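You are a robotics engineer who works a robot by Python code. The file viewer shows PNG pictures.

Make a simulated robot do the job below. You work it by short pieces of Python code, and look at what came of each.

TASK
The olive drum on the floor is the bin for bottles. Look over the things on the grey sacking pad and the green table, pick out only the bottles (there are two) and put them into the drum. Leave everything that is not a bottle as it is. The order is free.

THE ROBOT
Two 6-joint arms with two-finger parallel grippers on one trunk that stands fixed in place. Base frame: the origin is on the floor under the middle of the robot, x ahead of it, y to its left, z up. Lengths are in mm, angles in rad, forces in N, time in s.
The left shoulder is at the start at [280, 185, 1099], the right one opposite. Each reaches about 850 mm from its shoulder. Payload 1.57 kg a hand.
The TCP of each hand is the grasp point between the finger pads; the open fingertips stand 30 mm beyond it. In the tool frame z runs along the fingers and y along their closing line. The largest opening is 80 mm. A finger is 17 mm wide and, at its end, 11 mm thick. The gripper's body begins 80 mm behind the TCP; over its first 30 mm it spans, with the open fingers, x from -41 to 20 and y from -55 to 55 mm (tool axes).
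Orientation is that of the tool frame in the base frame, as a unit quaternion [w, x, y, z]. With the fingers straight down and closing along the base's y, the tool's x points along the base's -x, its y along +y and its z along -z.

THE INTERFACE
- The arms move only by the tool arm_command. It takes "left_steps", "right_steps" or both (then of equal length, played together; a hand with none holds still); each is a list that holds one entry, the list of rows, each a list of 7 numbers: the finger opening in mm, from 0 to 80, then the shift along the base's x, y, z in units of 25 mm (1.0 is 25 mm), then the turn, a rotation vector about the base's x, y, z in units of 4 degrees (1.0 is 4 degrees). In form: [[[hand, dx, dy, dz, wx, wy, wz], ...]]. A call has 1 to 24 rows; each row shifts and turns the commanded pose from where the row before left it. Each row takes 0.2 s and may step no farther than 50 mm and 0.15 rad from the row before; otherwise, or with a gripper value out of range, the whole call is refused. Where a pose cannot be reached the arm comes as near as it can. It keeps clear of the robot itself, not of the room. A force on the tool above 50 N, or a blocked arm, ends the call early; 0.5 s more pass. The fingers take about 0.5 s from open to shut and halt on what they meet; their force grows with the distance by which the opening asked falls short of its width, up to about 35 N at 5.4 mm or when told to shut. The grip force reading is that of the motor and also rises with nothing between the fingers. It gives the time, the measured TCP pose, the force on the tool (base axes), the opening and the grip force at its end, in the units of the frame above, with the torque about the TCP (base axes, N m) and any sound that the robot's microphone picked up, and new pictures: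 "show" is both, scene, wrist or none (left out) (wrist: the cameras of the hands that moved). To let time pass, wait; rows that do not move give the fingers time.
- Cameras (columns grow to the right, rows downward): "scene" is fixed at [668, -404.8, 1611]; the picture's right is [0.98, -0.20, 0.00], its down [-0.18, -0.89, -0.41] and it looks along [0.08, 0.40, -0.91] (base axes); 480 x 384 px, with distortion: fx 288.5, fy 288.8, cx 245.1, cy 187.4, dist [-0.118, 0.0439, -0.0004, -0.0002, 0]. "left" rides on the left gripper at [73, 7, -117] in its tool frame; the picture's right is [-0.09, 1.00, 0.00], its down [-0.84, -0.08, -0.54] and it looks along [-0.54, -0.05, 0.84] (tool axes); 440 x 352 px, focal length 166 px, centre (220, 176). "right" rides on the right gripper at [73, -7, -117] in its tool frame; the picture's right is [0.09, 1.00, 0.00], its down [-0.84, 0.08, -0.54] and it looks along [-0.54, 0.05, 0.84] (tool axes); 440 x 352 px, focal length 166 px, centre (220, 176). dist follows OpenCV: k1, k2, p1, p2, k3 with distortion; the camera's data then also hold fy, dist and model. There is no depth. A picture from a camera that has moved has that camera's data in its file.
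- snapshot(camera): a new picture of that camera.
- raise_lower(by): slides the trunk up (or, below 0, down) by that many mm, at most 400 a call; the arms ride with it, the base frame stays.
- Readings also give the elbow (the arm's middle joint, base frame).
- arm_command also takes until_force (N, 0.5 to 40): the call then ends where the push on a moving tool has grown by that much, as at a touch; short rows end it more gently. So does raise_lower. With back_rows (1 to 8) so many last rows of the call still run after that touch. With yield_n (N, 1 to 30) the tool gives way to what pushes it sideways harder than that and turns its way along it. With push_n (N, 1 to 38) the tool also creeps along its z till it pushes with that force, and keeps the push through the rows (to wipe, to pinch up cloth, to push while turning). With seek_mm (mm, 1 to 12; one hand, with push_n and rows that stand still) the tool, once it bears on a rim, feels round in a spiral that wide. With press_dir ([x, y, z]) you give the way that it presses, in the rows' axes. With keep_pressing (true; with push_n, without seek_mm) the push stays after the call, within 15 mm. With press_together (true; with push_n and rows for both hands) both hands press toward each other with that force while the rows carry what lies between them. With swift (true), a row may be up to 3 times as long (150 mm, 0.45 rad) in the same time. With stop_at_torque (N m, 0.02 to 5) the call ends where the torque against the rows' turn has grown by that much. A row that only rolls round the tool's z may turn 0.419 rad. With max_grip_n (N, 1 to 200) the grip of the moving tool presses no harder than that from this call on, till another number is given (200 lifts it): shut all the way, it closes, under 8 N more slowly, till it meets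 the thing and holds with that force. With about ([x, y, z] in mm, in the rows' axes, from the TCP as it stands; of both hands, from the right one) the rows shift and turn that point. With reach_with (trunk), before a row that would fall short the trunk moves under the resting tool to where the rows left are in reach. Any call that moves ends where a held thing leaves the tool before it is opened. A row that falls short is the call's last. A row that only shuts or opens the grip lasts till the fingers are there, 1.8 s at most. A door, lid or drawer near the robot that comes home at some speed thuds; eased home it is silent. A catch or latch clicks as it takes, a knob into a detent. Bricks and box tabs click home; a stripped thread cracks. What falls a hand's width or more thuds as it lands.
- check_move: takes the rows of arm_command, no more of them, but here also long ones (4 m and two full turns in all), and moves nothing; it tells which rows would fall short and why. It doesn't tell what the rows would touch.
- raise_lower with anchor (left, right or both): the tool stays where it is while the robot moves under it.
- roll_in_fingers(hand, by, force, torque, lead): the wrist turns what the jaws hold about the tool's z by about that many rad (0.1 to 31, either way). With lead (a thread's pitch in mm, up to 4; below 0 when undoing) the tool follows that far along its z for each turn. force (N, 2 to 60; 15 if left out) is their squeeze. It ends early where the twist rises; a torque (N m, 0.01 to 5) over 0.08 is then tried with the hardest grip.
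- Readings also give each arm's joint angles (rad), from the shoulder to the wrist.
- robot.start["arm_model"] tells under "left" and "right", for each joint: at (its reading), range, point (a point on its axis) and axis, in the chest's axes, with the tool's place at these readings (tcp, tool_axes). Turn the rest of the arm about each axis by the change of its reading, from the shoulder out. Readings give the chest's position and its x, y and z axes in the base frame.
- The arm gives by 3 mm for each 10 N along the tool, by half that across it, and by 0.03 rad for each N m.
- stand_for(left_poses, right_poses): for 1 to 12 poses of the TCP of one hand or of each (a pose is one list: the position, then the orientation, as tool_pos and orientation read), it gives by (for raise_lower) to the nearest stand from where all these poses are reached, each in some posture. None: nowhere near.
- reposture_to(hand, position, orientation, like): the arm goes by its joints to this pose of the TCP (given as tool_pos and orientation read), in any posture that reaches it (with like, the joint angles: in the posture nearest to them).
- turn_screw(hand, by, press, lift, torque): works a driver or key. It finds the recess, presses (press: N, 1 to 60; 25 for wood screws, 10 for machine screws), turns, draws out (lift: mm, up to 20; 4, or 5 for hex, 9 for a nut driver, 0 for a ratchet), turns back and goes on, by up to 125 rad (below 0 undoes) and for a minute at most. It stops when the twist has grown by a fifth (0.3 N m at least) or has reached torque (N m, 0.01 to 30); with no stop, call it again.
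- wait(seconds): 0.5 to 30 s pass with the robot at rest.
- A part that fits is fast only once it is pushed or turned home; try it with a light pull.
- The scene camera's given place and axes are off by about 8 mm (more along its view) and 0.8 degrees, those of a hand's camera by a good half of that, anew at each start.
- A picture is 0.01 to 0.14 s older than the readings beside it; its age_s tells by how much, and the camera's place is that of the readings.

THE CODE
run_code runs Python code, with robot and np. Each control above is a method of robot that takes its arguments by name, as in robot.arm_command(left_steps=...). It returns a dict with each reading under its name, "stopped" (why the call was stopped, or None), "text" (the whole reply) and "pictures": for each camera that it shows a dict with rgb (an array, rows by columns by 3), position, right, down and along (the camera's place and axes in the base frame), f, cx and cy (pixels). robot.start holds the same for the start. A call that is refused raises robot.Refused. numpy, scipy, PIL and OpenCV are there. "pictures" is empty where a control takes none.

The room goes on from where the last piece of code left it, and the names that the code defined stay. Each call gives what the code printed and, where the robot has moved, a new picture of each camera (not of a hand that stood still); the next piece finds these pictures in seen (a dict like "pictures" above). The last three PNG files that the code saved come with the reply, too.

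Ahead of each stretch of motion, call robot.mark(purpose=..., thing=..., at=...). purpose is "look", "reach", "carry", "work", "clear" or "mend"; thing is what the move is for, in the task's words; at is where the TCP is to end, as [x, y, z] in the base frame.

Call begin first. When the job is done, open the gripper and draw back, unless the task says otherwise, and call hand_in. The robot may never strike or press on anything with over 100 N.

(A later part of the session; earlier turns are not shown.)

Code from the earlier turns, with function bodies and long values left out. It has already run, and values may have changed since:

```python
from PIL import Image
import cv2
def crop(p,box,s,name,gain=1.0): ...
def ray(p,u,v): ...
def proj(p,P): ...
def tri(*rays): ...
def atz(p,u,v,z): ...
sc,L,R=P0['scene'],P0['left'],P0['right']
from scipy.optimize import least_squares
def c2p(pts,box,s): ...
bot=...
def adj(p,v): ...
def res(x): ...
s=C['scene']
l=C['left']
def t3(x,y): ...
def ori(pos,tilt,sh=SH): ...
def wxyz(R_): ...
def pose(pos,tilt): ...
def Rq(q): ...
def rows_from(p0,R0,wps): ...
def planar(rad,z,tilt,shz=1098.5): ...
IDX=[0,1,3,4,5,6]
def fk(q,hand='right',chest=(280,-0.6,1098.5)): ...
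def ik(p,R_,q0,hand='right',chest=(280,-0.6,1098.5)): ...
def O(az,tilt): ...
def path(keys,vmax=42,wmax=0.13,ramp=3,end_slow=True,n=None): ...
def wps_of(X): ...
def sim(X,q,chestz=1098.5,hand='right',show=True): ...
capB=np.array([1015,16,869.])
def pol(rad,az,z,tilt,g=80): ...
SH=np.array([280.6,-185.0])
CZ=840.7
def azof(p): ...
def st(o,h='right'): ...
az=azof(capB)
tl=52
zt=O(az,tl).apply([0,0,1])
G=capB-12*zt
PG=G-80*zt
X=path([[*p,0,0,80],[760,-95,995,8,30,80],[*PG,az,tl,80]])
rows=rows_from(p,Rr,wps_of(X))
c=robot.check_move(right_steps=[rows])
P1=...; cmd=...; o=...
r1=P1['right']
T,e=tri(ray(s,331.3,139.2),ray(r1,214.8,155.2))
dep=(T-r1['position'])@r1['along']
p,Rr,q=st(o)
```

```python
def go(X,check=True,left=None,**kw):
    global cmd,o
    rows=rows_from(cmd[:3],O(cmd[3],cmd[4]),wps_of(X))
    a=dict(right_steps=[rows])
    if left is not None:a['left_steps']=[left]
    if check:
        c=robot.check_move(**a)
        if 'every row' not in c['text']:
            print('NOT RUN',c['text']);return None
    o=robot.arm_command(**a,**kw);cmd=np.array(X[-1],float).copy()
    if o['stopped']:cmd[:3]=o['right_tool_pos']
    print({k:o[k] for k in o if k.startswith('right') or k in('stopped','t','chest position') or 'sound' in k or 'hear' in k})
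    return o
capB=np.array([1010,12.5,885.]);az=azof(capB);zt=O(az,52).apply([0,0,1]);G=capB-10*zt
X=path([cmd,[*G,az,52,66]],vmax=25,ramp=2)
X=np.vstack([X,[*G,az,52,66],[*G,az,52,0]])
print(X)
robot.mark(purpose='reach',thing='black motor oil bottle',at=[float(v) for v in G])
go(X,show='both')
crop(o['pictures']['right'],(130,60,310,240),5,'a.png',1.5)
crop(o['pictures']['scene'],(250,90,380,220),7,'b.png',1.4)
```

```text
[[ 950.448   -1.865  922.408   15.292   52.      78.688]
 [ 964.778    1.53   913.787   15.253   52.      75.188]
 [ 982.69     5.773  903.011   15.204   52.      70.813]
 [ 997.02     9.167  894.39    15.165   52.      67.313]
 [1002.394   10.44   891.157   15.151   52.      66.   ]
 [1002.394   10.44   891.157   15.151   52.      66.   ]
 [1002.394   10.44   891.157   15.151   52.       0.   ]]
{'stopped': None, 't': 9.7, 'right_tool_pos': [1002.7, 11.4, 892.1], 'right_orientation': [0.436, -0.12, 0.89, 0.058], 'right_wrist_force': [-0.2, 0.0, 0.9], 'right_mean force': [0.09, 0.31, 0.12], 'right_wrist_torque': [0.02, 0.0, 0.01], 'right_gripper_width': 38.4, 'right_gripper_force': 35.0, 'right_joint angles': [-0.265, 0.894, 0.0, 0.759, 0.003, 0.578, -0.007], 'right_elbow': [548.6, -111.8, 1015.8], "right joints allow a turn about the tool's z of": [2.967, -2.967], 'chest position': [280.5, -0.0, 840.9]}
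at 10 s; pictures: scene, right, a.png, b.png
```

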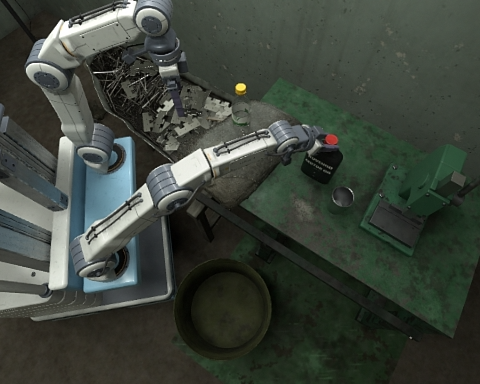

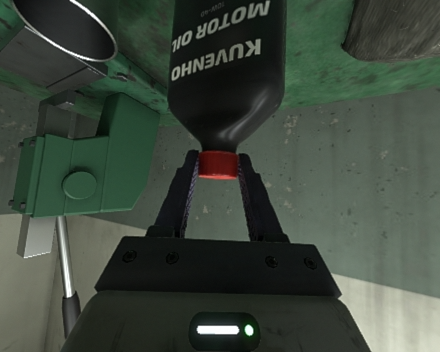

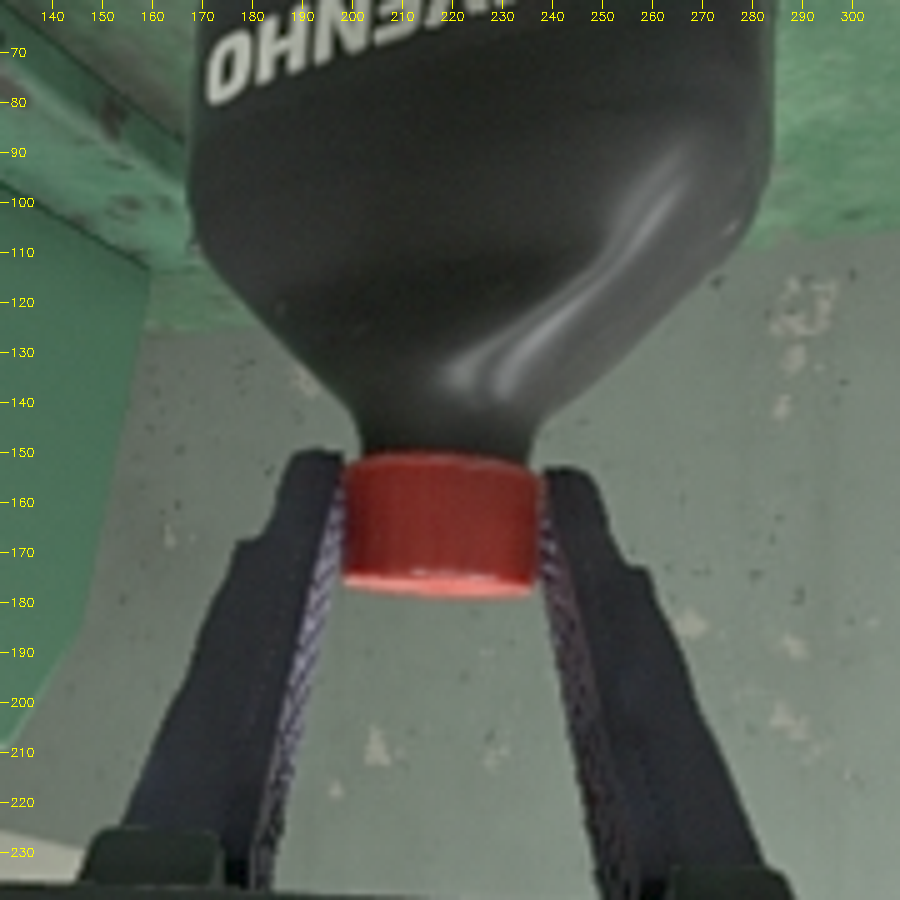

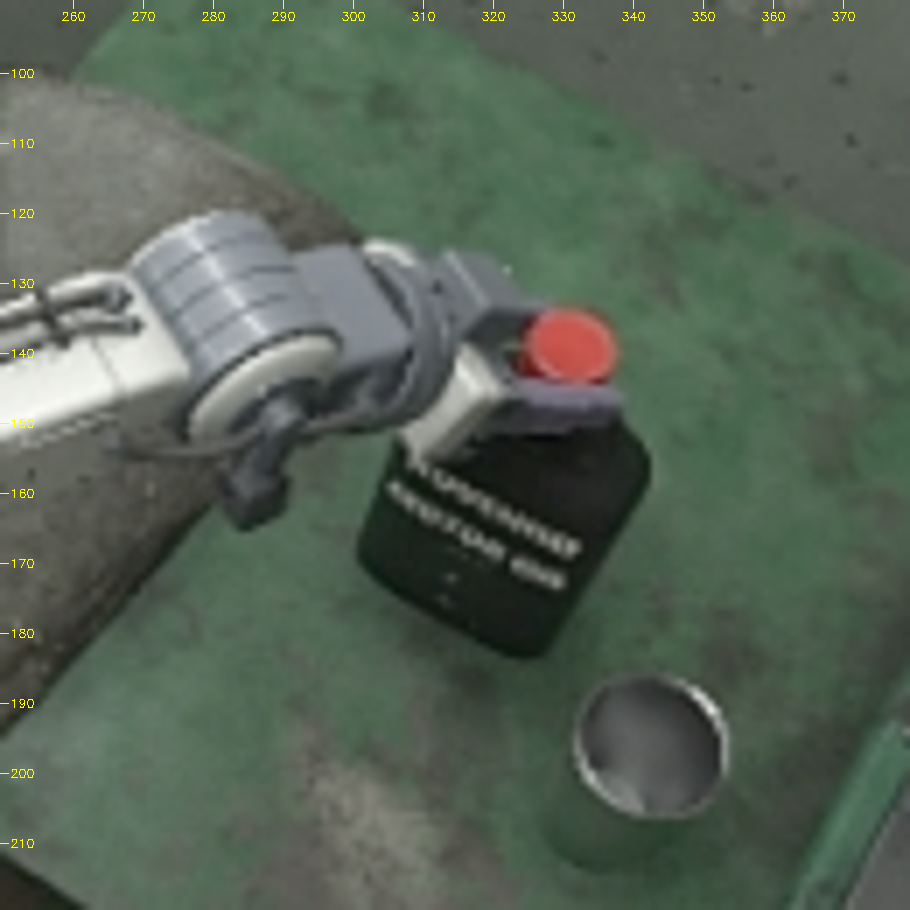

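```python
P2=o['pictures'];r2=P2['right'];p,Rr,q=st(o)
def redmask(im):
    a=im.astype(float);return np.clip((a[...,0]-a[...,1])/(a[...,0]+a[...,1]+20),0,1)
for nm,pic,box in(('r1',r1,(190,125,240,165)),('r2',r2,(185,140,250,185))):
    a=pic['rgb'].astype(float)[box[1]:box[3],box[0]:box[2]];m=np.clip(a[...,0]-a[...,1],0,None)
    for j in range(0,m.shape[0],3):
        if m[j].max()>40:
            idx=np.where(m[j]>0.4*np.median(m[j][m[j]>30]))[0];print(nm,j+box[1],idx.min()+box[0],idx.max()+box[0],len(idx))
def overlay(pic,cam,box,sx,name,curves):
    crop(pic,box,sx,name,1.4);a=np.array(Image.open(name))
    for Pp,col in curves:
        uv=((proj(cam,Pp)+0.5-np.array(box[:2]))*sx).round().astype(np.int32);cv2.polylines(a,[uv],False,col,1)
    Image.fromarray(a).save(name)
th=np.linspace(0,2*np.pi,40)
def circ(c,r_):return np.c_[c[0]+r_*np.cos(th),c[1]+r_*np.sin(th),np.full(40,c[2])]
def fing(p,Rr,w):
    return [(p+Rr.apply([[8.5,y,-30],[8.5,y,30],[-8.5,y,30],[-8.5,y,-30]]),(0,255,255)) for y in(-w/2,-w/2-11,w/2,w/2+11)]
cv_=fing(p,Rr,38.4)+[(circ([1026,17,894],19.5),(255,255,0)),(circ([1026,17,871],19.5),(255,255,0))]
overlay(P2['scene'],sc,(305,118,355,163),18,'a.png',cv_)
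overlay(r2,r2,(170,130,270,220),9,'b.png',cv_)
```

```text
r1 137 203 226 24
r1 140 202 229 28
r1 143 202 229 28
r1 146 202 229 28
r1 149 202 229 28
r1 152 201 229 29
r1 155 202 228 27
r1 158 207 227 21
r2 152 201 231 31
r2 155 199 237 39
r2 158 199 238 40
r2 161 199 237 39
r2 164 200 237 38
r2 167 200 237 38
r2 170 199 237 39
r2 173 199 237 39
r2 176 199 236 38
r2 179 212 234 23
at 10 s; pictures: a.png, b.png
```

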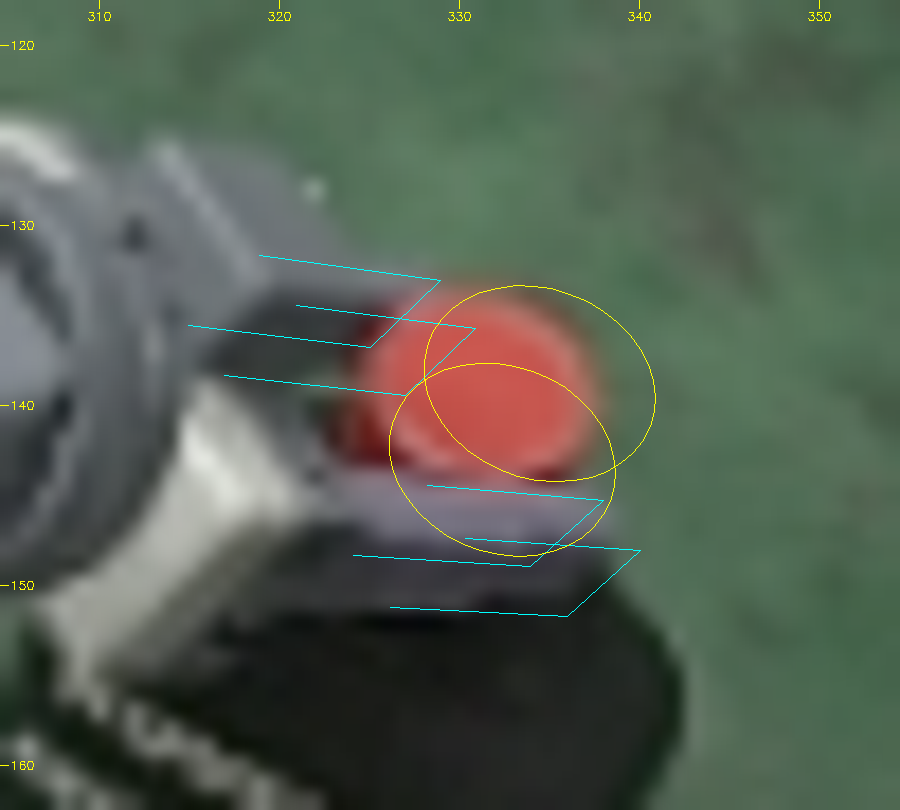

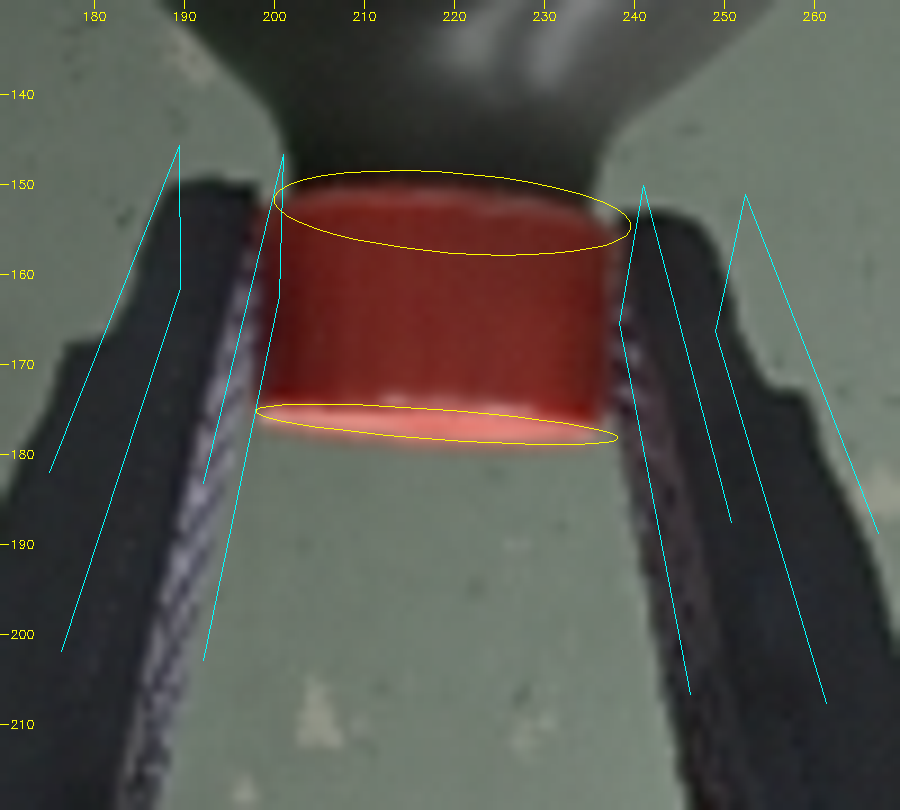

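```python
def ppath(keys,**kw):
    """keys in cartesian; azimuth forced into the arm's plane"""
    X=path(keys,**kw)
    for x in X:x[3]=azof(x)
    return X
rad=np.hypot(*(cmd[:2]-SH));z=cmd[2];az=cmd[3]
X=ppath([cmd,pol(rad-4,az,z+32,52,0),pol(rad-25,az,z+75,52,0),pol(rad-65,az-0.5,z+120,52,0)],vmax=28,ramp=3)
sim(X,q,CZ)
robot.mark(purpose='carry',thing='black motor oil bottle',at=[645,-408,275])
go(X,show='both')
crop(o['pictures']['right'],(130,60,310,240),5,'a.png',1.5)
```

```text
[1002.   10.  897.   15.   52.    0.] [-0.27  0.89  0.75 -0.    0.59  0.  ] dq 0.02 err 0.0 elb [ 548. -113. 1020.] wr [ 831.  -36. 1035.]
[1001.   10.  911.   15.   52.    0.] [-0.27  0.89  0.71 -0.    0.64  0.  ] dq 0.05 err 0.0 elb [ 548. -113. 1021.] wr [ 830.  -36. 1049.]
[995.   9. 934.  15.  52.   0.] [-0.27  0.87  0.66 -0.    0.7   0.  ] dq 0.06 err 0.0 elb [ 545. -114. 1025.] wr [ 824.  -38. 1072.]
[983.   5. 958.  15.  52.   0.] [-0.27  0.81  0.69 -0.    0.73  0.  ] dq 0.06 err 0.0 elb [ 534. -117. 1041.] wr [ 812.  -41. 1096.]
[969.   0. 980.  15.  52.   0.] [-0.26  0.75  0.74 -0.    0.75  0.  ] dq 0.07 err 0.0 elb [ 520. -121. 1058.] wr [ 798.  -46. 1119.]
[954.  -6. 998.  15.  52.   0.] [-0.26  0.68  0.8  -0.    0.75  0.  ] dq 0.07 err 0.0 elb [ 506. -125. 1074.] wr [ 783.  -51. 1136.]
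[ 945.  -10. 1008.   15.   52.    0.] [-0.26  0.63  0.85 -0.    0.75  0.  ] dq 0.04 err 0.0 elb [ 496. -129. 1085.] wr [ 773.  -56. 1146.]
[ 941.  -12. 1011.   15.   52.    0.] [-0.26  0.62  0.86 -0.    0.75  0.  ] dq 0.02 err 0.0 elb [ 492. -130. 1088.] wr [ 770.  -57. 1150.]
{'stopped': None, 't': 11.8, 'right_tool_pos': [942.7, -10.0, 1011.8], 'right_orientation': [0.437, -0.117, 0.89, 0.057], 'right_wrist_force': [-0.2, -0.5, -0.8], 'right_wrist_torque': [-0.03, 0.01, 0.0], 'right_gripper_width': 38.5, 'right_gripper_force': 34.9, 'right_joint angles': [-0.257, 0.62, 0.0, 0.857, 0.0, 0.752, -0.003], 'right_elbow': [492.7, -128.6, 1085.4], "right joints allow a turn about the tool's z of": [2.967, -2.967], 'chest position': [280.6, -0.0, 840.9]}
at 12 s; pictures: scene, right, a.png
```

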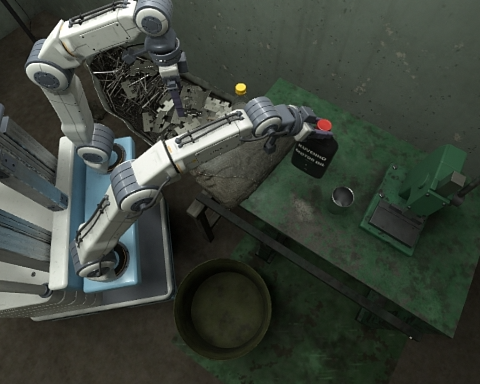

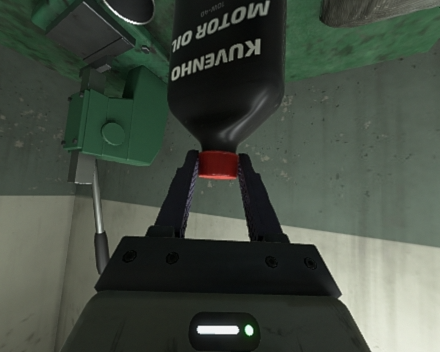

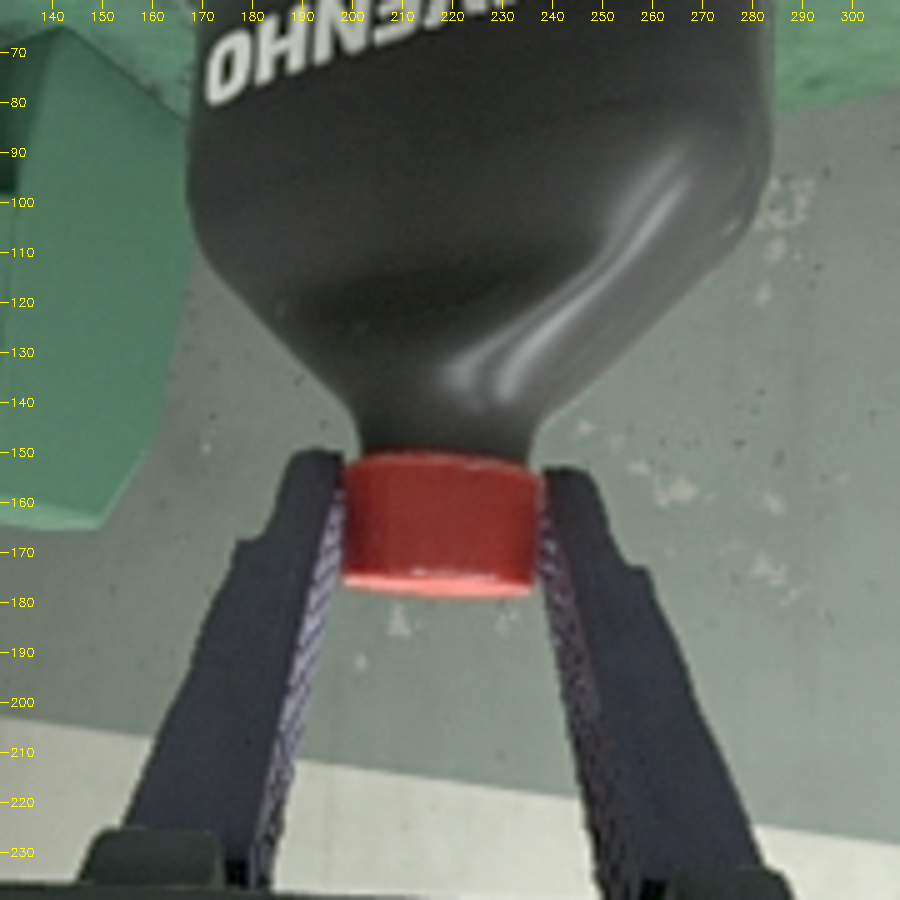

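```python
p,Rr,q=st(o);DC=np.array([580,-366.]);daz=azof(DC);print(daz,np.hypot(*(DC-SH)))
X=ppath([cmd,[815,-195,995,0,52,0],pol(478,-25,880,52,0),pol(452,daz,720,52,0),pol(438,daz,630,52,0),pol(428,daz,520,52,0)],vmax=45,ramp=3)
print(len(X));sim(X,q,CZ)
go(X,show='both')
crop(o['pictures']['scene'],(120,230,300,380),6,'a.png',1.8)
crop(o['pictures']['right'],(0,0,440,260),3,'b.png',1.8)
```

```text
-31.15474175643321 349.85905733595064
22
[ 936.  -19. 1011.   14.   52.    0.] [-0.25  0.58  0.92 -0.    0.73  0.  ] dq 0.07 err 0.0 elb [ 484. -134. 1095.] wr [ 764.  -63. 1150.]
[ 922.  -38. 1011.   13.   52.    0.] [-0.23  0.51  1.06 -0.    0.67  0.  ] dq 0.13 err 0.0 elb [ 465. -143. 1111.] wr [ 749.  -78. 1149.]
[ 899.  -69. 1009.   11.   52.    0.] [-0.19  0.4   1.24 -0.    0.6   0.  ] dq 0.18 err 0.0 elb [ 437. -156. 1130.] wr [ 725. -102. 1148.]
[ 874. -105. 1007.    8.   52.    0.] [-0.14  0.29  1.4  -0.    0.54  0.  ] dq 0.17 err 0.0 elb [ 407. -168. 1145.] wr [ 698. -129. 1145.]
[ 849. -141. 1003.    4.   52.    0.] [-0.08  0.2   1.54 -0.    0.49  0.  ] dq 0.14 err 0.0 elb [ 380. -178. 1156.] wr [ 672. -155. 1141.]
[ 825. -178.  998.    1.   52.    0.] [-0.01  0.12  1.66 -0.    0.45  0.  ] dq 0.12 err 0.0 elb [ 356. -184. 1163.] wr [ 648. -180. 1136.]
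[ 803. -216.  991.   -3.   52.    0.] [ 0.06  0.06  1.76 -0.    0.41  0.  ] dq 0.1 err 0.0 elb [ 336. -189. 1167.] wr [ 626. -205. 1129.]
[ 784. -254.  978.   -8.   52.    0.] [ 0.13  0.02  1.85 -0.    0.37  0.01] dq 0.09 err 0.0 elb [ 322. -191. 1169.] wr [ 609. -230. 1117.]
[ 767. -291.  962.  -12.   52.    0.] [ 0.21  0.    1.93 -0.01  0.3   0.01] dq 0.08 err 0.0 elb [ 315. -193. 1169.] wr [ 594. -253. 1100.]
[ 751. -326.  941.  -17.   52.    0.] [ 0.29 -0.    2.01 -0.01  0.23  0.01] dq 0.08 err 0.0 elb [ 313. -195. 1170.] wr [ 581. -275. 1080.]
[ 734. -358.  917.  -21.   52.    0.] [ 0.36  0.01  2.08 -0.01  0.14  0.02] dq 0.09 err 0.0 elb [ 316. -199. 1169.] wr [ 568. -295. 1055.]
[ 717. -384.  886.  -25.   52.    0.] [ 0.43  0.03  2.17 -0.07  0.03  0.07] dq 0.11 err 0.0 elb [ 322. -205. 1168.] wr [ 555. -311. 1024.]
[ 700. -399.  847.  -27.   52.    0.] [ 0.47  0.08  2.27  0.02 -0.12 -0.02] dq 0.15 err 0.0 elb [ 335. -213. 1166.] wr [ 542. -318.  986.]
[ 687. -409.  807.  -29.   52.    0.] [ 0.5   0.16  2.35  0.01 -0.28 -0.01] dq 0.16 err 0.0 elb [ 356. -227. 1160.] wr [ 532. -324.  945.]
[ 676. -416.  764.  -30.   52.    0.] [ 0.53  0.27  2.42  0.01 -0.45 -0.  ] dq 0.17 err 0.0 elb [ 384. -246. 1149.] wr [ 523. -327.  903.]
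[ 668. -419.  721.  -31.   52.    0.] [ 0.54  0.4   2.46  0.   -0.63 -0.  ] dq 0.18 err 0.0 elb [ 417. -268. 1130.] wr [ 516. -327.  860.]
[ 661. -416.  678.  -31.   52.    0.] [ 0.54  0.55  2.49  0.   -0.8  -0.  ] dq 0.18 err 0.0 elb [ 453. -290. 1102.] wr [ 509. -324.  816.]
[ 656. -412.  634.  -31.   52.    0.] [ 0.54  0.72  2.48  0.   -0.96  0.  ] dq 0.16 err 0.0 elb [ 488. -310. 1066.] wr [ 504. -320.  773.]
[ 652. -409.  590.  -31.   52.    0.] [ 0.54  0.88  2.45  0.   -1.1   0.  ] dq 0.17 err 0.0 elb [ 517. -328. 1022.] wr [ 500. -318.  729.]
[ 649. -408.  552.  -31.   52.    0.] [ 0.54  1.03  2.39  0.   -1.19  0.  ] dq 0.14 err 0.0 elb [ 537. -340.  981.] wr [ 497. -316.  691.]
[ 647. -407.  529.  -31.   52.    0.] [ 0.54  1.11  2.35  0.   -1.23  0.  ] dq 0.08 err 0.0 elb [ 546. -345.  955.] wr [ 496. -315.  667.]
[ 647. -406.  520.  -31.   52.    0.] [ 0.54  1.14  2.34  0.   -1.24  0.  ] dq 0.03 err 0.0 elb [ 549. -347.  945.] wr [ 495. -315.  658.]
{'stopped': None, 't': 14.9, 'right_tool_pos': [715.3, -383.4, 878.7], 'right_orientation': [0.43, 0.195, 0.877, -0.092], 'right_wrist_force': [0.3, 1.0, -0.9], 'right_wrist_torque': [0.02, 0.01, 0.0], 'right_gripper_width': 38.5, 'right_gripper_force': 34.2, 'right_joint angles': [0.428, 0.038, 0.0, 2.192, -0.141, 0.0, 0.148], 'right_elbow': [325.7, -203.2, 1170.1], 'right hand out of reach, approached as far as the arm can': "row 13 (row 13: the arm can't take that pose from this posture; short by 38.0 mm and 0.035 rad)", "right joints allow a turn about the tool's z of": [3.84, -5.236], 'chest position': [280.6, -0.0, 840.9]}
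at 15 s; pictures: scene, right, a.png, b.png
```

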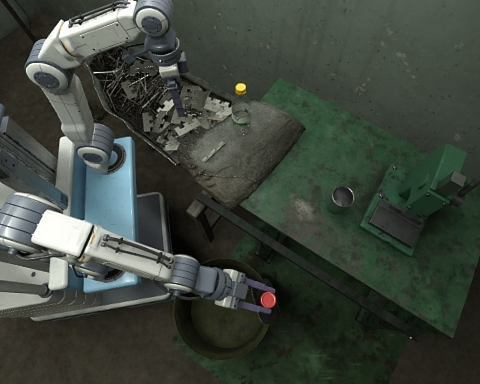

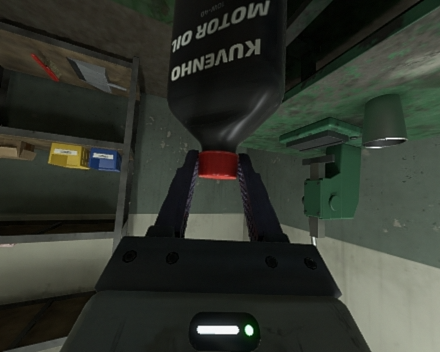

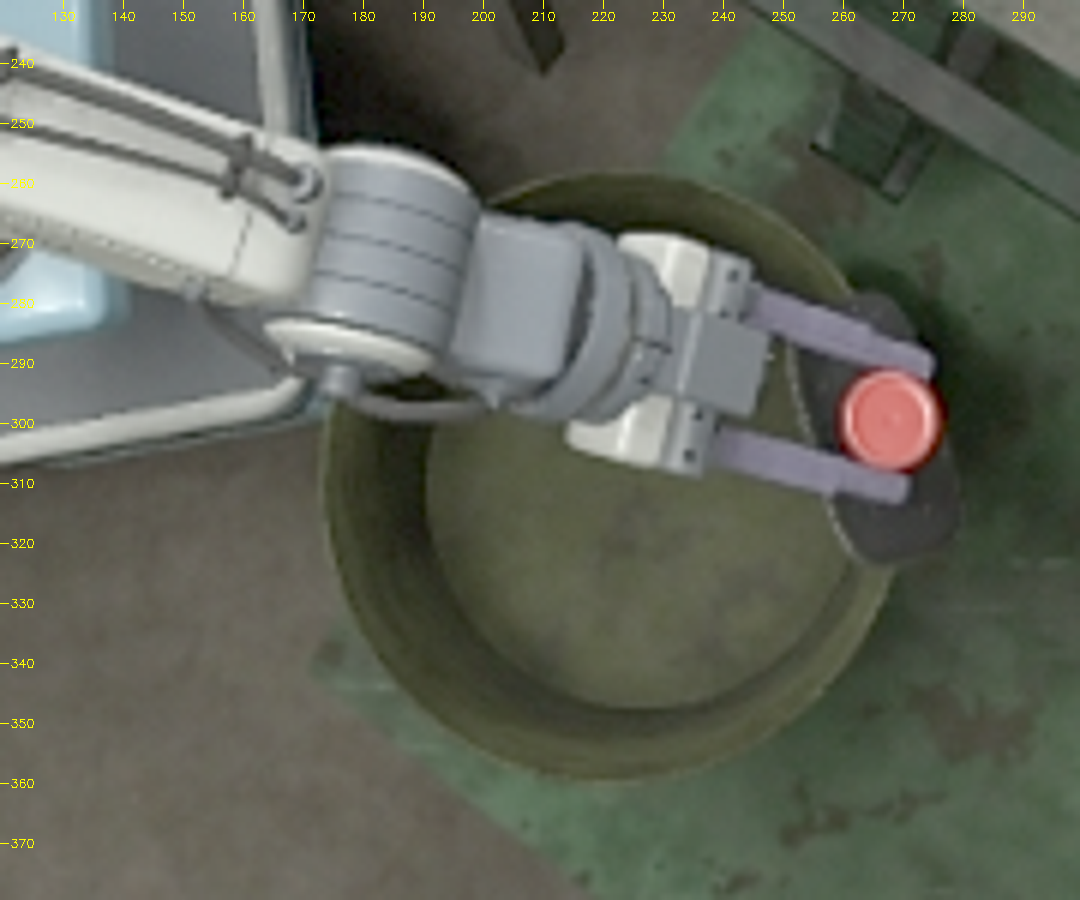

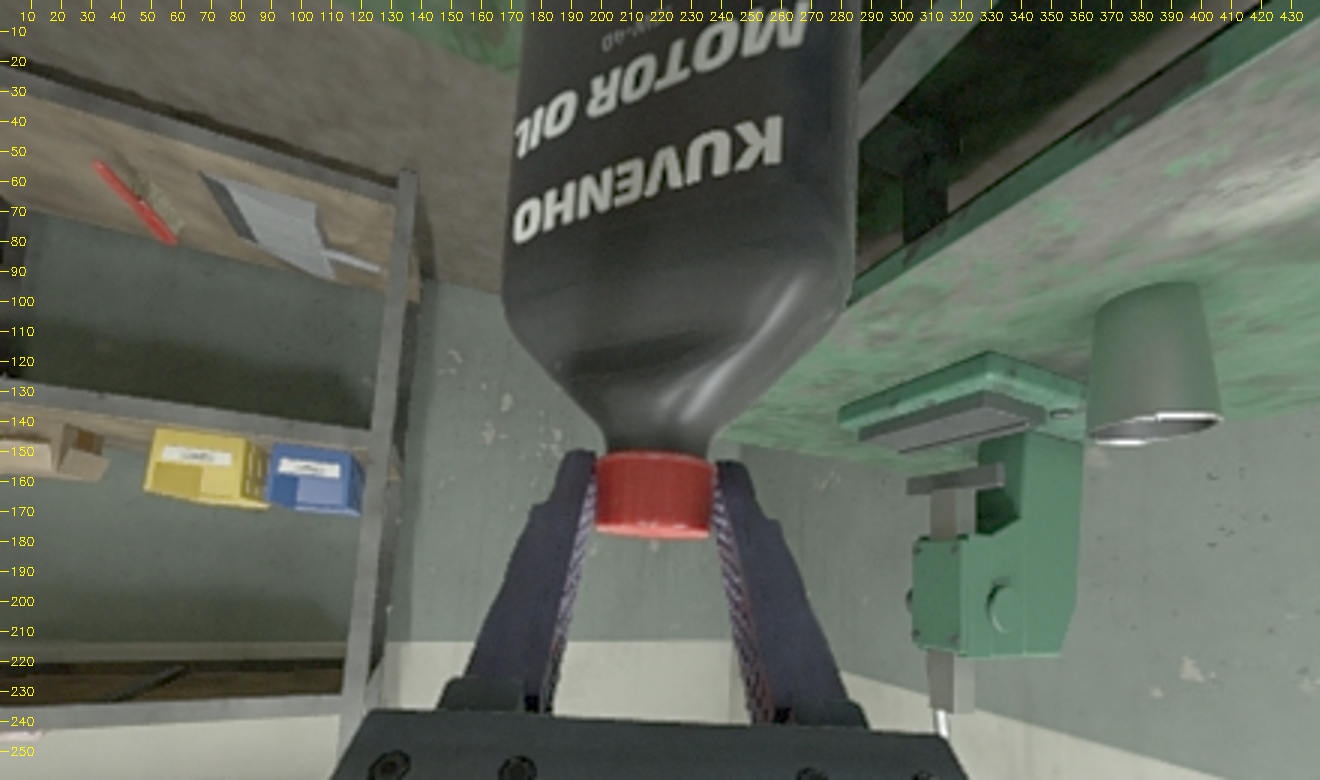

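```python
print(o['text'])
p,Rr,q=st(o);CH=(280.6,0,840.9)
def jrows(q,Q,g):
    pa,Ra,_=fk(q,'right',CH)
    return rows_from(pa,Ra,[(g,*fk(x,'right',CH)[:2]) for x in Q])
print(fk(q,'right',CH)[0],p,(fk(q,'right',CH)[1]*Rr.inv()).as_rotvec())
X=ppath([[*p,0,52,0],pol(452,daz,720,52,0),pol(438,daz,630,52,0),pol(428,daz,520,52,0),pol(427,daz,440,52,0)],vmax=45,ramp=2)
Q=[];qq=q.copy();qq[3]=0;qq[5]=0
for i,x in enumerate(X):
    d=planar(np.hypot(*(x[:2]-SH)),x[2],52,840.9)['q']
    qq,_=ik(x[:3],O(x[3],x[4]),[-np.radians(x[3]),d[0],d[1],0,d[2],0],'right',CH)
    w=max(0,1-i/4);qq[3]=q[3]*w;qq[5]=q[5]*w;Q.append(qq.copy());print(x.round(),qq)
rows=jrows(q,Q,0);print(np.array(rows))
print(robot.check_move(right_steps=[rows])['text'])
```

```text
t: 14.9
left_tool_pos: [594.6, 130.4, 1055.2]
left_orientation: [0.001, -0.001, 1.0, 0.0]
left_wrist_force: [-1.5, -0.1, -0.5]
left_wrist_torque: [-0.03, 0.04, 0.03]
left_gripper_width: 80.1
left_gripper_force: 0.0
left_joint angles: [-0.171, 0.04, 0.0, 1.257, 0.0, 1.843, 0.171]
left_elbow: [328.5, 176.7, 1168.2]
right_tool_pos: [715.3, -383.4, 878.7]
right_orientation: [0.43, 0.195, 0.877, -0.092]
right_wrist_force: [0.3, 1.0, -0.9]
right_wrist_torque: [0.02, 0.01, 0.0]
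right_gripper_width: 38.5
right_gripper_force: 34.2
right_joint angles: [0.428, 0.038, 0.0, 2.192, -0.141, 0.0, 0.148]
right_elbow: [325.7, -203.2, 1170.1]
right hand out of reach, approached as far as the arm can: row 13 (row 13: the arm can't take that pose from this posture; short by 38.0 mm and 0.035 rad)
right joints allow a turn about the tool's z of: [3.84, -5.236]
trunk travel left (down, up): [-434.0, 556.0]
chest position: [280.6, -0.0, 840.9]
chest axes: [[1.0, 0.0, -0.0001], [0.0, 1.0, 0.0], [0.0001, 0.0, 1.0]]
[ 715.316 -383.343  879.819] [ 715.3 -383.4  878.7] [-0.001 -0.001  0.002]
[ 713. -386.  872.  -25.   52.    0.] [ 0.436  0.048  2.208 -0.141 -0.022  0.148]
[ 705. -394.  853.  -26.   52.    0.] [ 0.457  0.073  2.254 -0.106 -0.093  0.111]
[ 696. -402.  828.  -28.   52.    0.] [ 0.482  0.117  2.31  -0.07  -0.194  0.074]
[ 686. -411.  796.  -29.   52.    0.] [ 0.508  0.184  2.369 -0.035 -0.319  0.037]
[ 675. -417.  755.  -31.   52.    0.] [ 0.532  0.295  2.429 -0.    -0.49   0.   ]
[ 666. -419.  711.  -31.   52.    0.] [ 0.545  0.434  2.47  -0.    -0.67   0.   ]
[ 659. -415.  667.  -31.   52.    0.] [ 0.545  0.591  2.489 -0.    -0.846  0.   ]
[ 655. -411.  623.  -31.   52.    0.] [ 0.544  0.761  2.476 -0.    -1.002  0.   ]
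[ 650. -409.  578.  -31.   52.    0.] [ 0.544  0.931  2.434 -0.    -1.131  0.   ]
[ 647. -407.  534.  -31.   52.    0.] [ 0.544  1.094  2.364 -0.    -1.224  0.   ]
[ 646. -406.  489.  -31.   52.    0.] [ 0.544  1.247  2.266 -0.    -1.279  0.   ]
[ 646. -406.  453.  -31.   52.    0.] [ 0.544  1.361  2.174 -0.    -1.301  0.   ]
[ 646. -406.  440.  -31.   52.    0.] [ 0.544  1.403  2.136 -0.    -1.305  0.   ]
[[ 0.    -0.101 -0.091 -0.313  0.051  0.044 -0.08 ]
 [ 0.    -0.271 -0.241 -0.746  0.042 -0.015 -0.21 ]
 [ 0.    -0.358 -0.319 -1.031  0.02  -0.011 -0.315]
 [ 0.    -0.41  -0.348 -1.253 -0.034  0.013 -0.384]
 [ 0.    -0.489 -0.352 -1.663 -0.121  0.066 -0.443]
 [ 0.    -0.35  -0.063 -1.749  0.    -0.    -0.184]
 [ 0.    -0.253  0.147 -1.762  0.    -0.    -0.005]
 [ 0.    -0.192  0.154 -1.769  0.    -0.     0.026]
 [ 0.    -0.175  0.106 -1.775  0.    -0.    -0.   ]
 [ 0.    -0.122  0.074 -1.781  0.    -0.    -0.   ]
 [ 0.    -0.036  0.022 -1.786  0.    -0.    -0.   ]
 [ 0.    -0.013  0.008 -1.429  0.    -0.    -0.   ]
 [ 0.    -0.001  0.001 -0.536  0.    -0.    -0.   ]]
every row is in reach
at 15 s; pictures: scene
```

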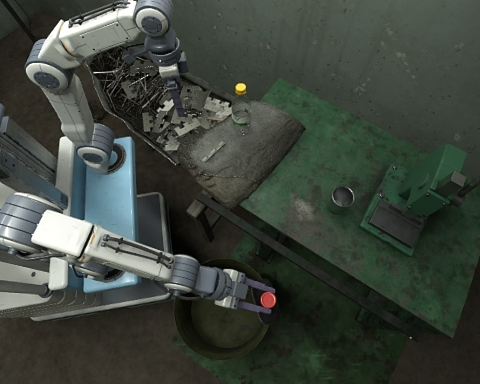

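```python
rows=jrows(q,Q[1:],0)
print(robot.check_move(right_steps=[rows])['text'])
robot.mark(purpose='carry',thing='black motor oil bottle',at=[645,-406,275])
o=robot.arm_command(right_steps=[rows],show='both');print(o['text'])
crop(o['pictures']['scene'],(120,230,300,380),6,'a.png',1.8)
crop(o['pictures']['right'],(0,0,440,260),3,'b.png',1.8)
```

```text
every row is in reach
t: 17.8
left_tool_pos: [594.7, 130.4, 1055.3]
left_orientation: [0.001, -0.001, 1.0, 0.0]
left_wrist_force: [-0.3, 0.2, 0.7]
left_wrist_torque: [0.0, -0.02, 0.01]
left_gripper_width: 80.1
left_gripper_force: 0.0
left_joint angles: [-0.171, 0.04, 0.0, 1.257, 0.0, 1.843, 0.171]
left_elbow: [328.5, 176.7, 1168.2]
right_tool_pos: [644.4, -409.0, 439.3]
right_orientation: [0.42, 0.24, 0.866, -0.122]
right_wrist_force: [0.0, 0.1, -0.8]
right_wrist_torque: [-0.02, -0.02, 0.01]
right_gripper_width: 38.5
right_gripper_force: 34.8
right_joint angles: [0.552, 1.403, 0.0, 2.133, 0.0, -1.3, -0.01]
right_elbow: [560.8, -358.8, 860.8]
right joints allow a turn about the tool's z of: [2.967, -2.967]
trunk travel left (down, up): [-436.0, 554.0]
chest position: [280.6, -0.0, 840.9]
chest axes: [[1.0, 0.0, -0.0001], [0.0, 1.0, 0.0001], [0.0001, -0.0001, 1.0]]
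at 18 s; pictures: scene, right, a.png, b.png
```

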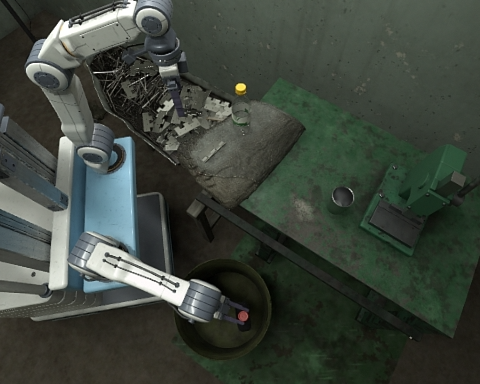

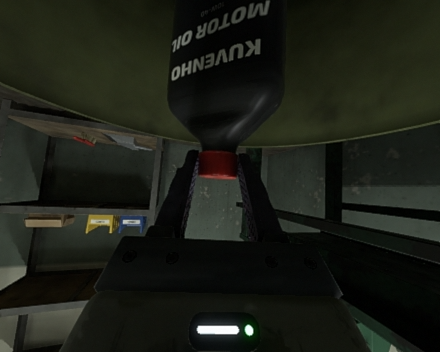

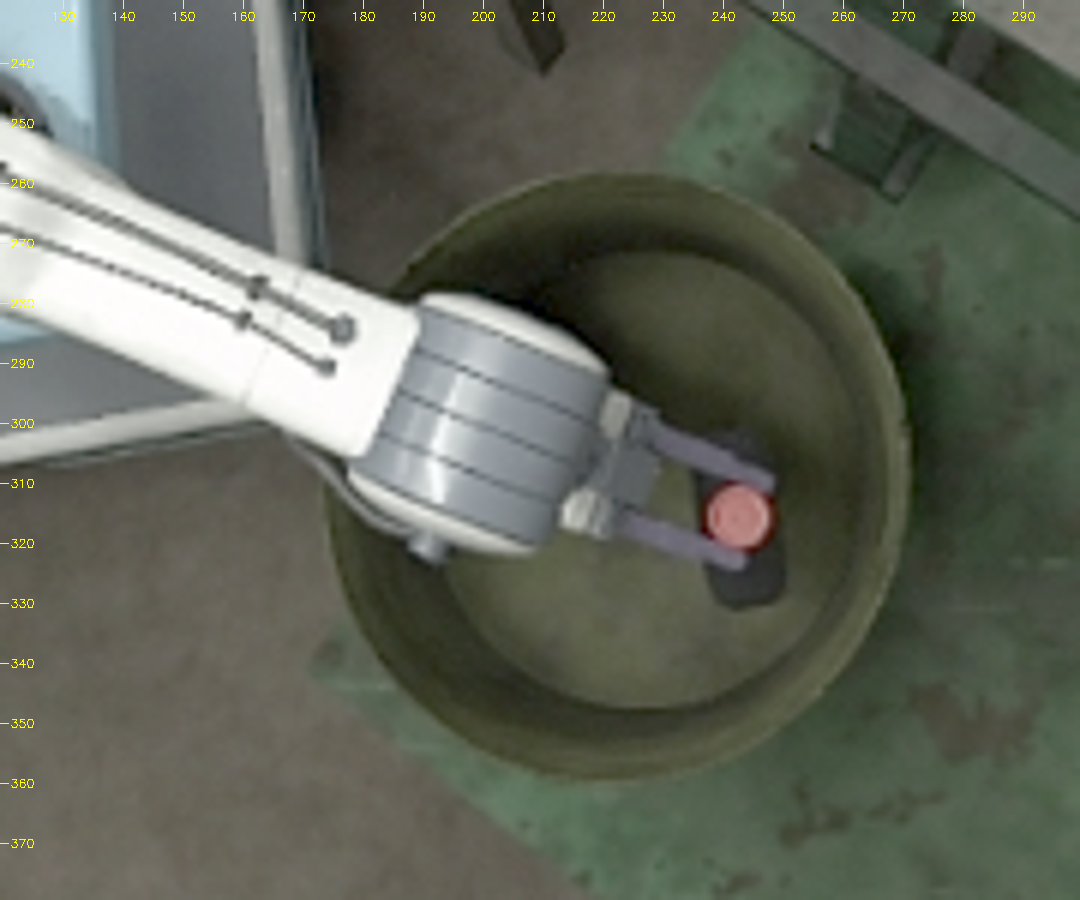

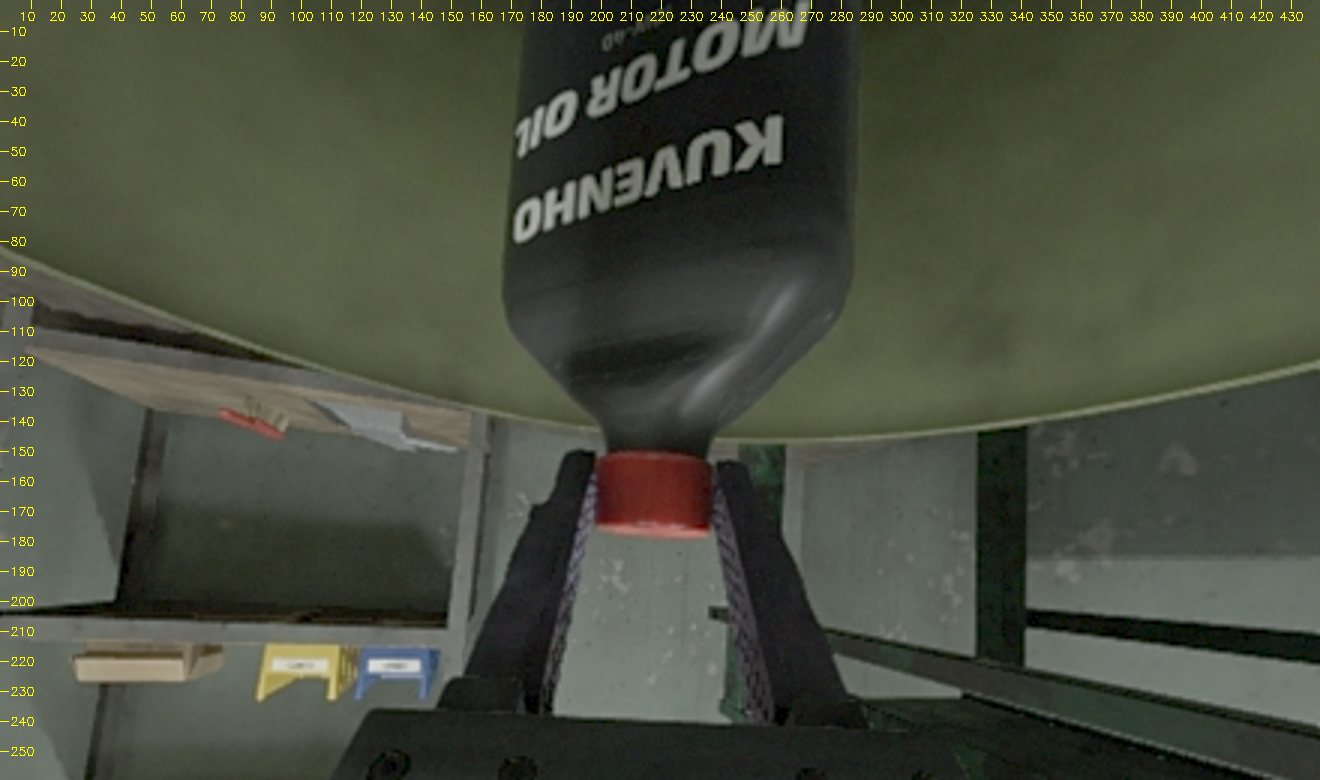

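```python
p,Rr,q=st(o);P3=o['pictures']
print(atz(s,242.9,315.3,442),atz(sc,242.9,315.3,442),p[:2]+19*(p[:2]-SH)/np.linalg.norm(p[:2]-SH))
print(atz(s,268,299.3,881),atz(sc,268,299.3,881))
cmd=np.array([*p,azof(p),52,0])
X=ppath([cmd,[*p[:2],305,0,52,0]],vmax=40,ramp=2)
X2=np.array([[*p[:2],z,cmd[3],52,0] for z in np.arange(300,224,-5)])
print(robot.check_move(right_steps=[rows_from(p,O(*cmd[3:5]),wps_of(np.vstack([X,X2])))])['text'],len(X))
go(X)
go(X2,check=False,until_force=3,show='both')
print(o['text'])
crop(o['pictures']['scene'],(120,230,300,380),6,'a.png',1.8)
crop(o['pictures']['right'],(0,0,440,260),3,'b.png',1.8)
```

```text
[ 654.162 -414.371  442.   ] [ 659.669 -404.287  442.   ] [ 660.579 -418.962]
[ 724.709 -387.713  881.   ] [ 728.902 -380.811  881.   ]
right hand would fall short: row 23 (row 23: the arm would meet the robot's body; short by 3.0 mm and 0.0 rad; the last pose is in reach with the trunk moved by -50.0 mm; with reach_with the robot looks for a place from which the rows are in reach) 7
{'stopped': None, 't': 19.7, 'right_tool_pos': [644.1, -409.7, 305.1], 'right_orientation': [0.42, 0.24, 0.867, -0.122], 'right_wrist_force': [-0.2, -0.1, 0.0], 'right_wrist_torque': [0.02, -0.02, -0.01], 'right_gripper_width': 38.5, 'right_gripper_force': 34.2, 'right_joint angles': [0.553, 1.801, 0.0, 1.672, -0.002, -1.236, -0.01], 'right_elbow': [545.2, -349.2, 730.3], "right joints allow a turn about the tool's z of": [2.967, -2.967], 'chest position': [280.6, -0.0, 840.9]}
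{'stopped': "stopped in row 16 (right hand): the force on the tool changed by as much as was asked; the commanded pose now lies on the row's line, as far along as the tool got", 't': 23.5, 'right_tool_pos': [644.9, -409.2, 234.1], 'right_orientation': [0.42, 0.24, 0.867, -0.121], 'right_wrist_force': [-0.2, -0.7, 0.4], 'right_wrist_torque': [0.04, 0.01, 0.01], 'right_gripper_width': 38.5, 'right_gripper_force': 34.4, 'right_joint angles': [0.55, 2.026, 0.0, 1.333, 0.0, -1.122, -0.009], 'right_elbow': [516.2, -331.6, 664.2], 'right hand out of reach, approached as far as the arm can': "row 16 (row 16: the arm would meet the robot's body; short by 4.0 mm and 0.0 rad)", "right joints allow a turn about the tool's z of": [2.967, -2.967], 'chest position': [280.5, -0.0, 840.8]}
t: 23.5
left_tool_pos: [594.6, 130.5, 1055.2]
left_orientation: [0.001, -0.001, 1.0, 0.0]
left_wrist_force: [-0.1, -0.2, 0.5]
left_wrist_torque: [0.02, -0.01, 0.04]
left_gripper_width: 80.1
left_gripper_force: 0.0
left_joint angles: [-0.171, 0.04, 0.0, 1.257, 0.0, 1.843, 0.171]
left_elbow: [328.5, 176.7, 1168.2]
right_tool_pos: [644.9, -409.2, 234.1]
right_orientation: [0.42, 0.24, 0.867, -0.121]
right_wrist_force: [-0.2, -0.7, 0.4]
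right_wrist_torque: [0.04, 0.01, 0.01]
right_gripper_width: 38.5
right_gripper_force: 34.4
right_joint angles: [0.55, 2.026, 0.0, 1.333, 0.0, -1.122, -0.009]
right_elbow: [516.2, -331.6, 664.2]
right hand out of reach, approached as far as the arm can: row 16 (row 16: the arm would meet the robot's body; short by 4.0 mm and 0.0 rad)
right joints allow a turn about the tool's z of: [2.967, -2.967]
trunk travel left (down, up): [-436.0, 554.0]
chest position: [280.5, -0.0, 840.8]
chest axes: [[1.0, 0.0, -0.0001], [0.0, 1.0, 0.0], [0.0001, 0.0, 1.0]]
stopped in row 16 (right hand): the force on the tool changed by as much as was asked; the commanded pose now lies on the row's line, as far along as the tool got
at 24 s; pictures: scene, right, a.png, b.png
```

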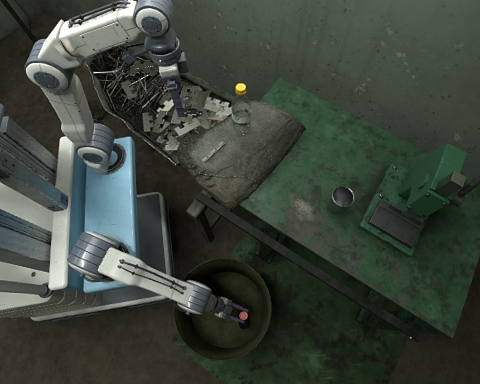

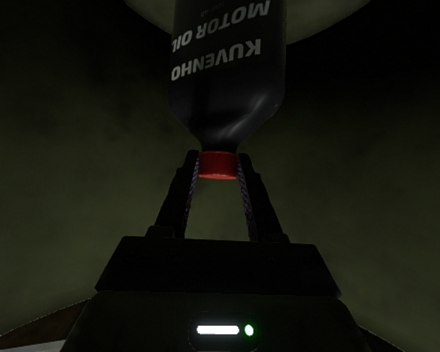

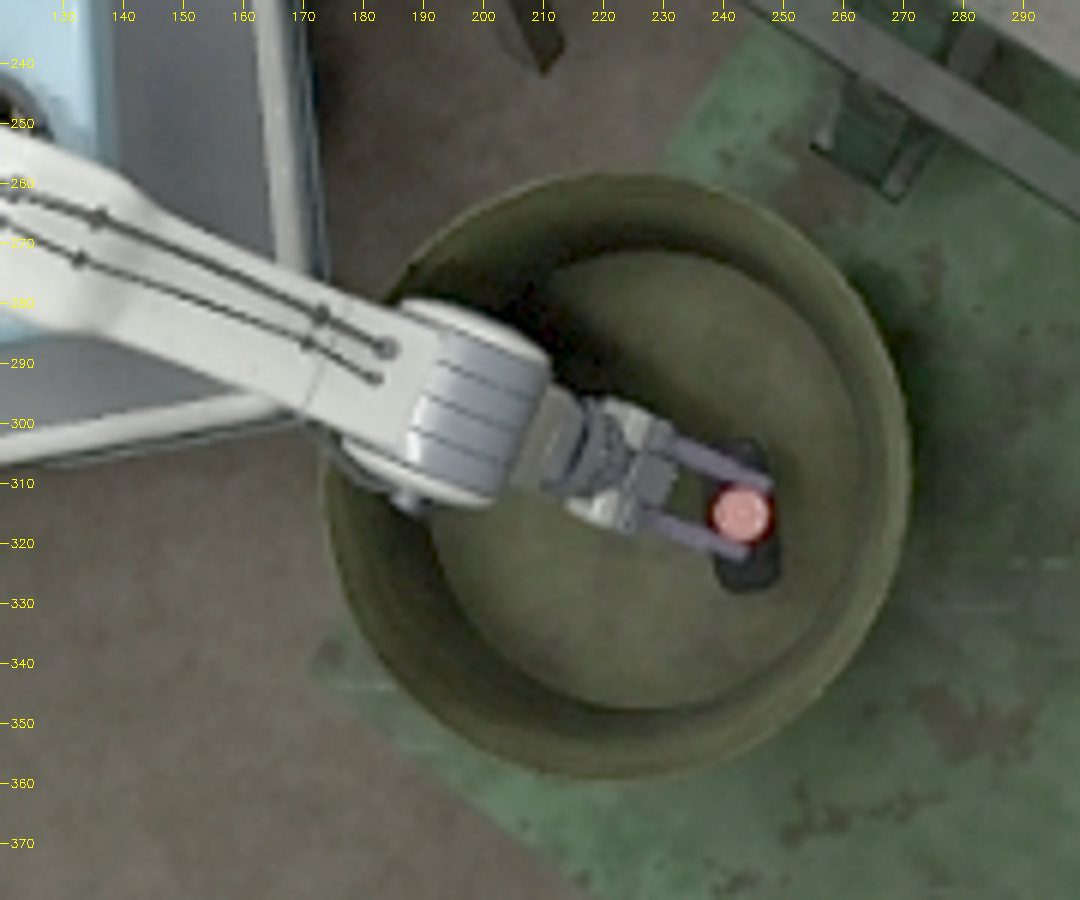

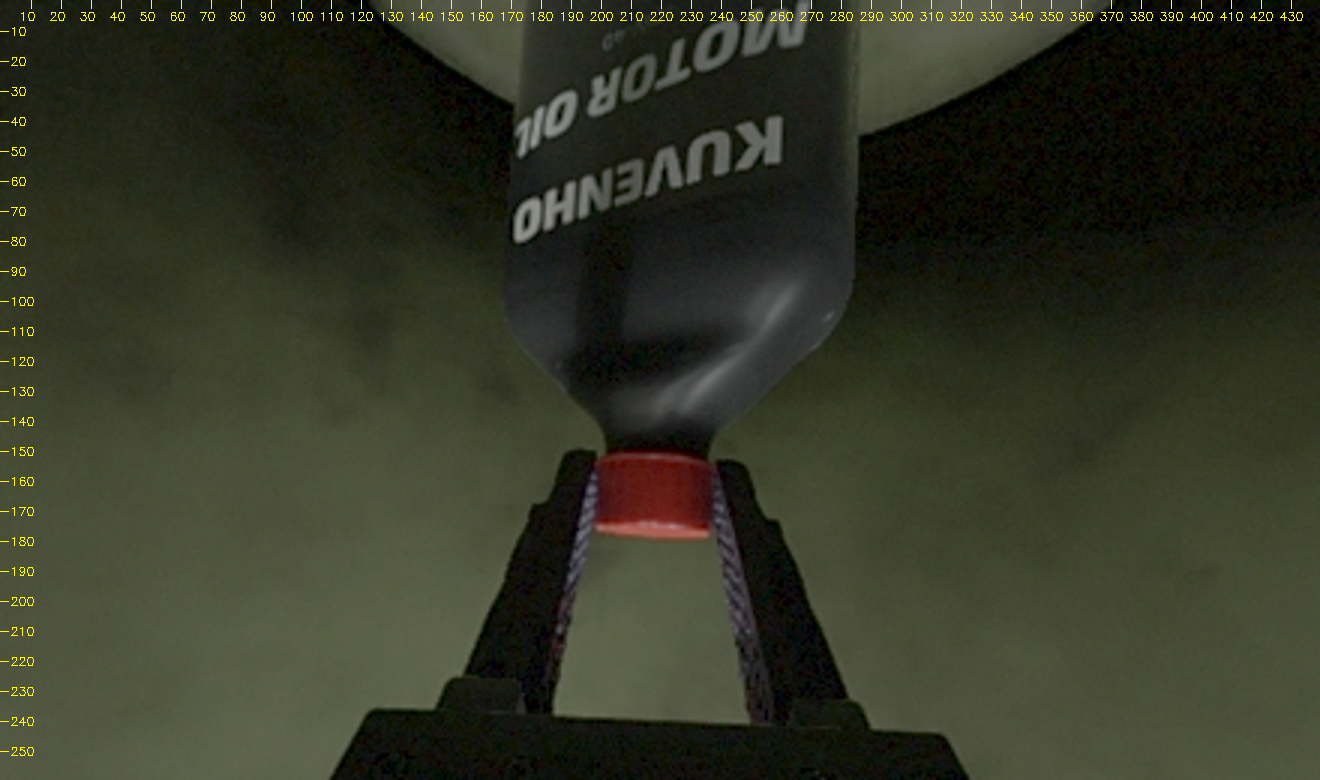

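```python
p,Rr,q=st(o);P4=o['pictures'];r4=P4['right']
for z in (-10,0,10,20,40):
    B=np.array([atz(s,*uv,z)[:2] for uv in bot['scene']])+[6,-5]
    f=least_squares(lambda x:np.hypot(*(B-x[:2]).T)-x[2],[580,-366,185]).x
    print(z,f,[round(float(np.hypot(*(atz(r4,*uv,z)[:2]-f[:2]))),1) for uv in((287,44.3),(320,30),(360,0),(170,33),(123,0))])
# table height from the tin's foot and table's far corner with calibrated views
print(tri(ray(s,335,213.7),ray(l,168,214)))
print(p, 'bottle foot about',p[2]-(892.1-672))
```

```text
-10 [ 580.315 -371.186  193.556] [216.8, 213.5, 202.3, 219.1, 217.1]
0 [ 580.882 -371.438  192.362] [205.6, 202.7, 192.4, 208.1, 206.7]
10 [ 581.448 -371.69   191.169] [194.4, 192.0, 182.7, 197.0, 196.4]
20 [ 582.015 -371.942  189.975] [183.2, 181.3, 172.9, 186.0, 186.1]
40 [ 583.148 -372.446  187.588] [160.8, 160.0, 153.5, 164.0, 165.7]
(array([1046.404, -145.573,  637.376]), [1.9, 1.9])
[ 644.9 -409.2  234.1] bottle foot about 13.999999999999972
at 24 s; pictures: none, as the robot has not moved
```

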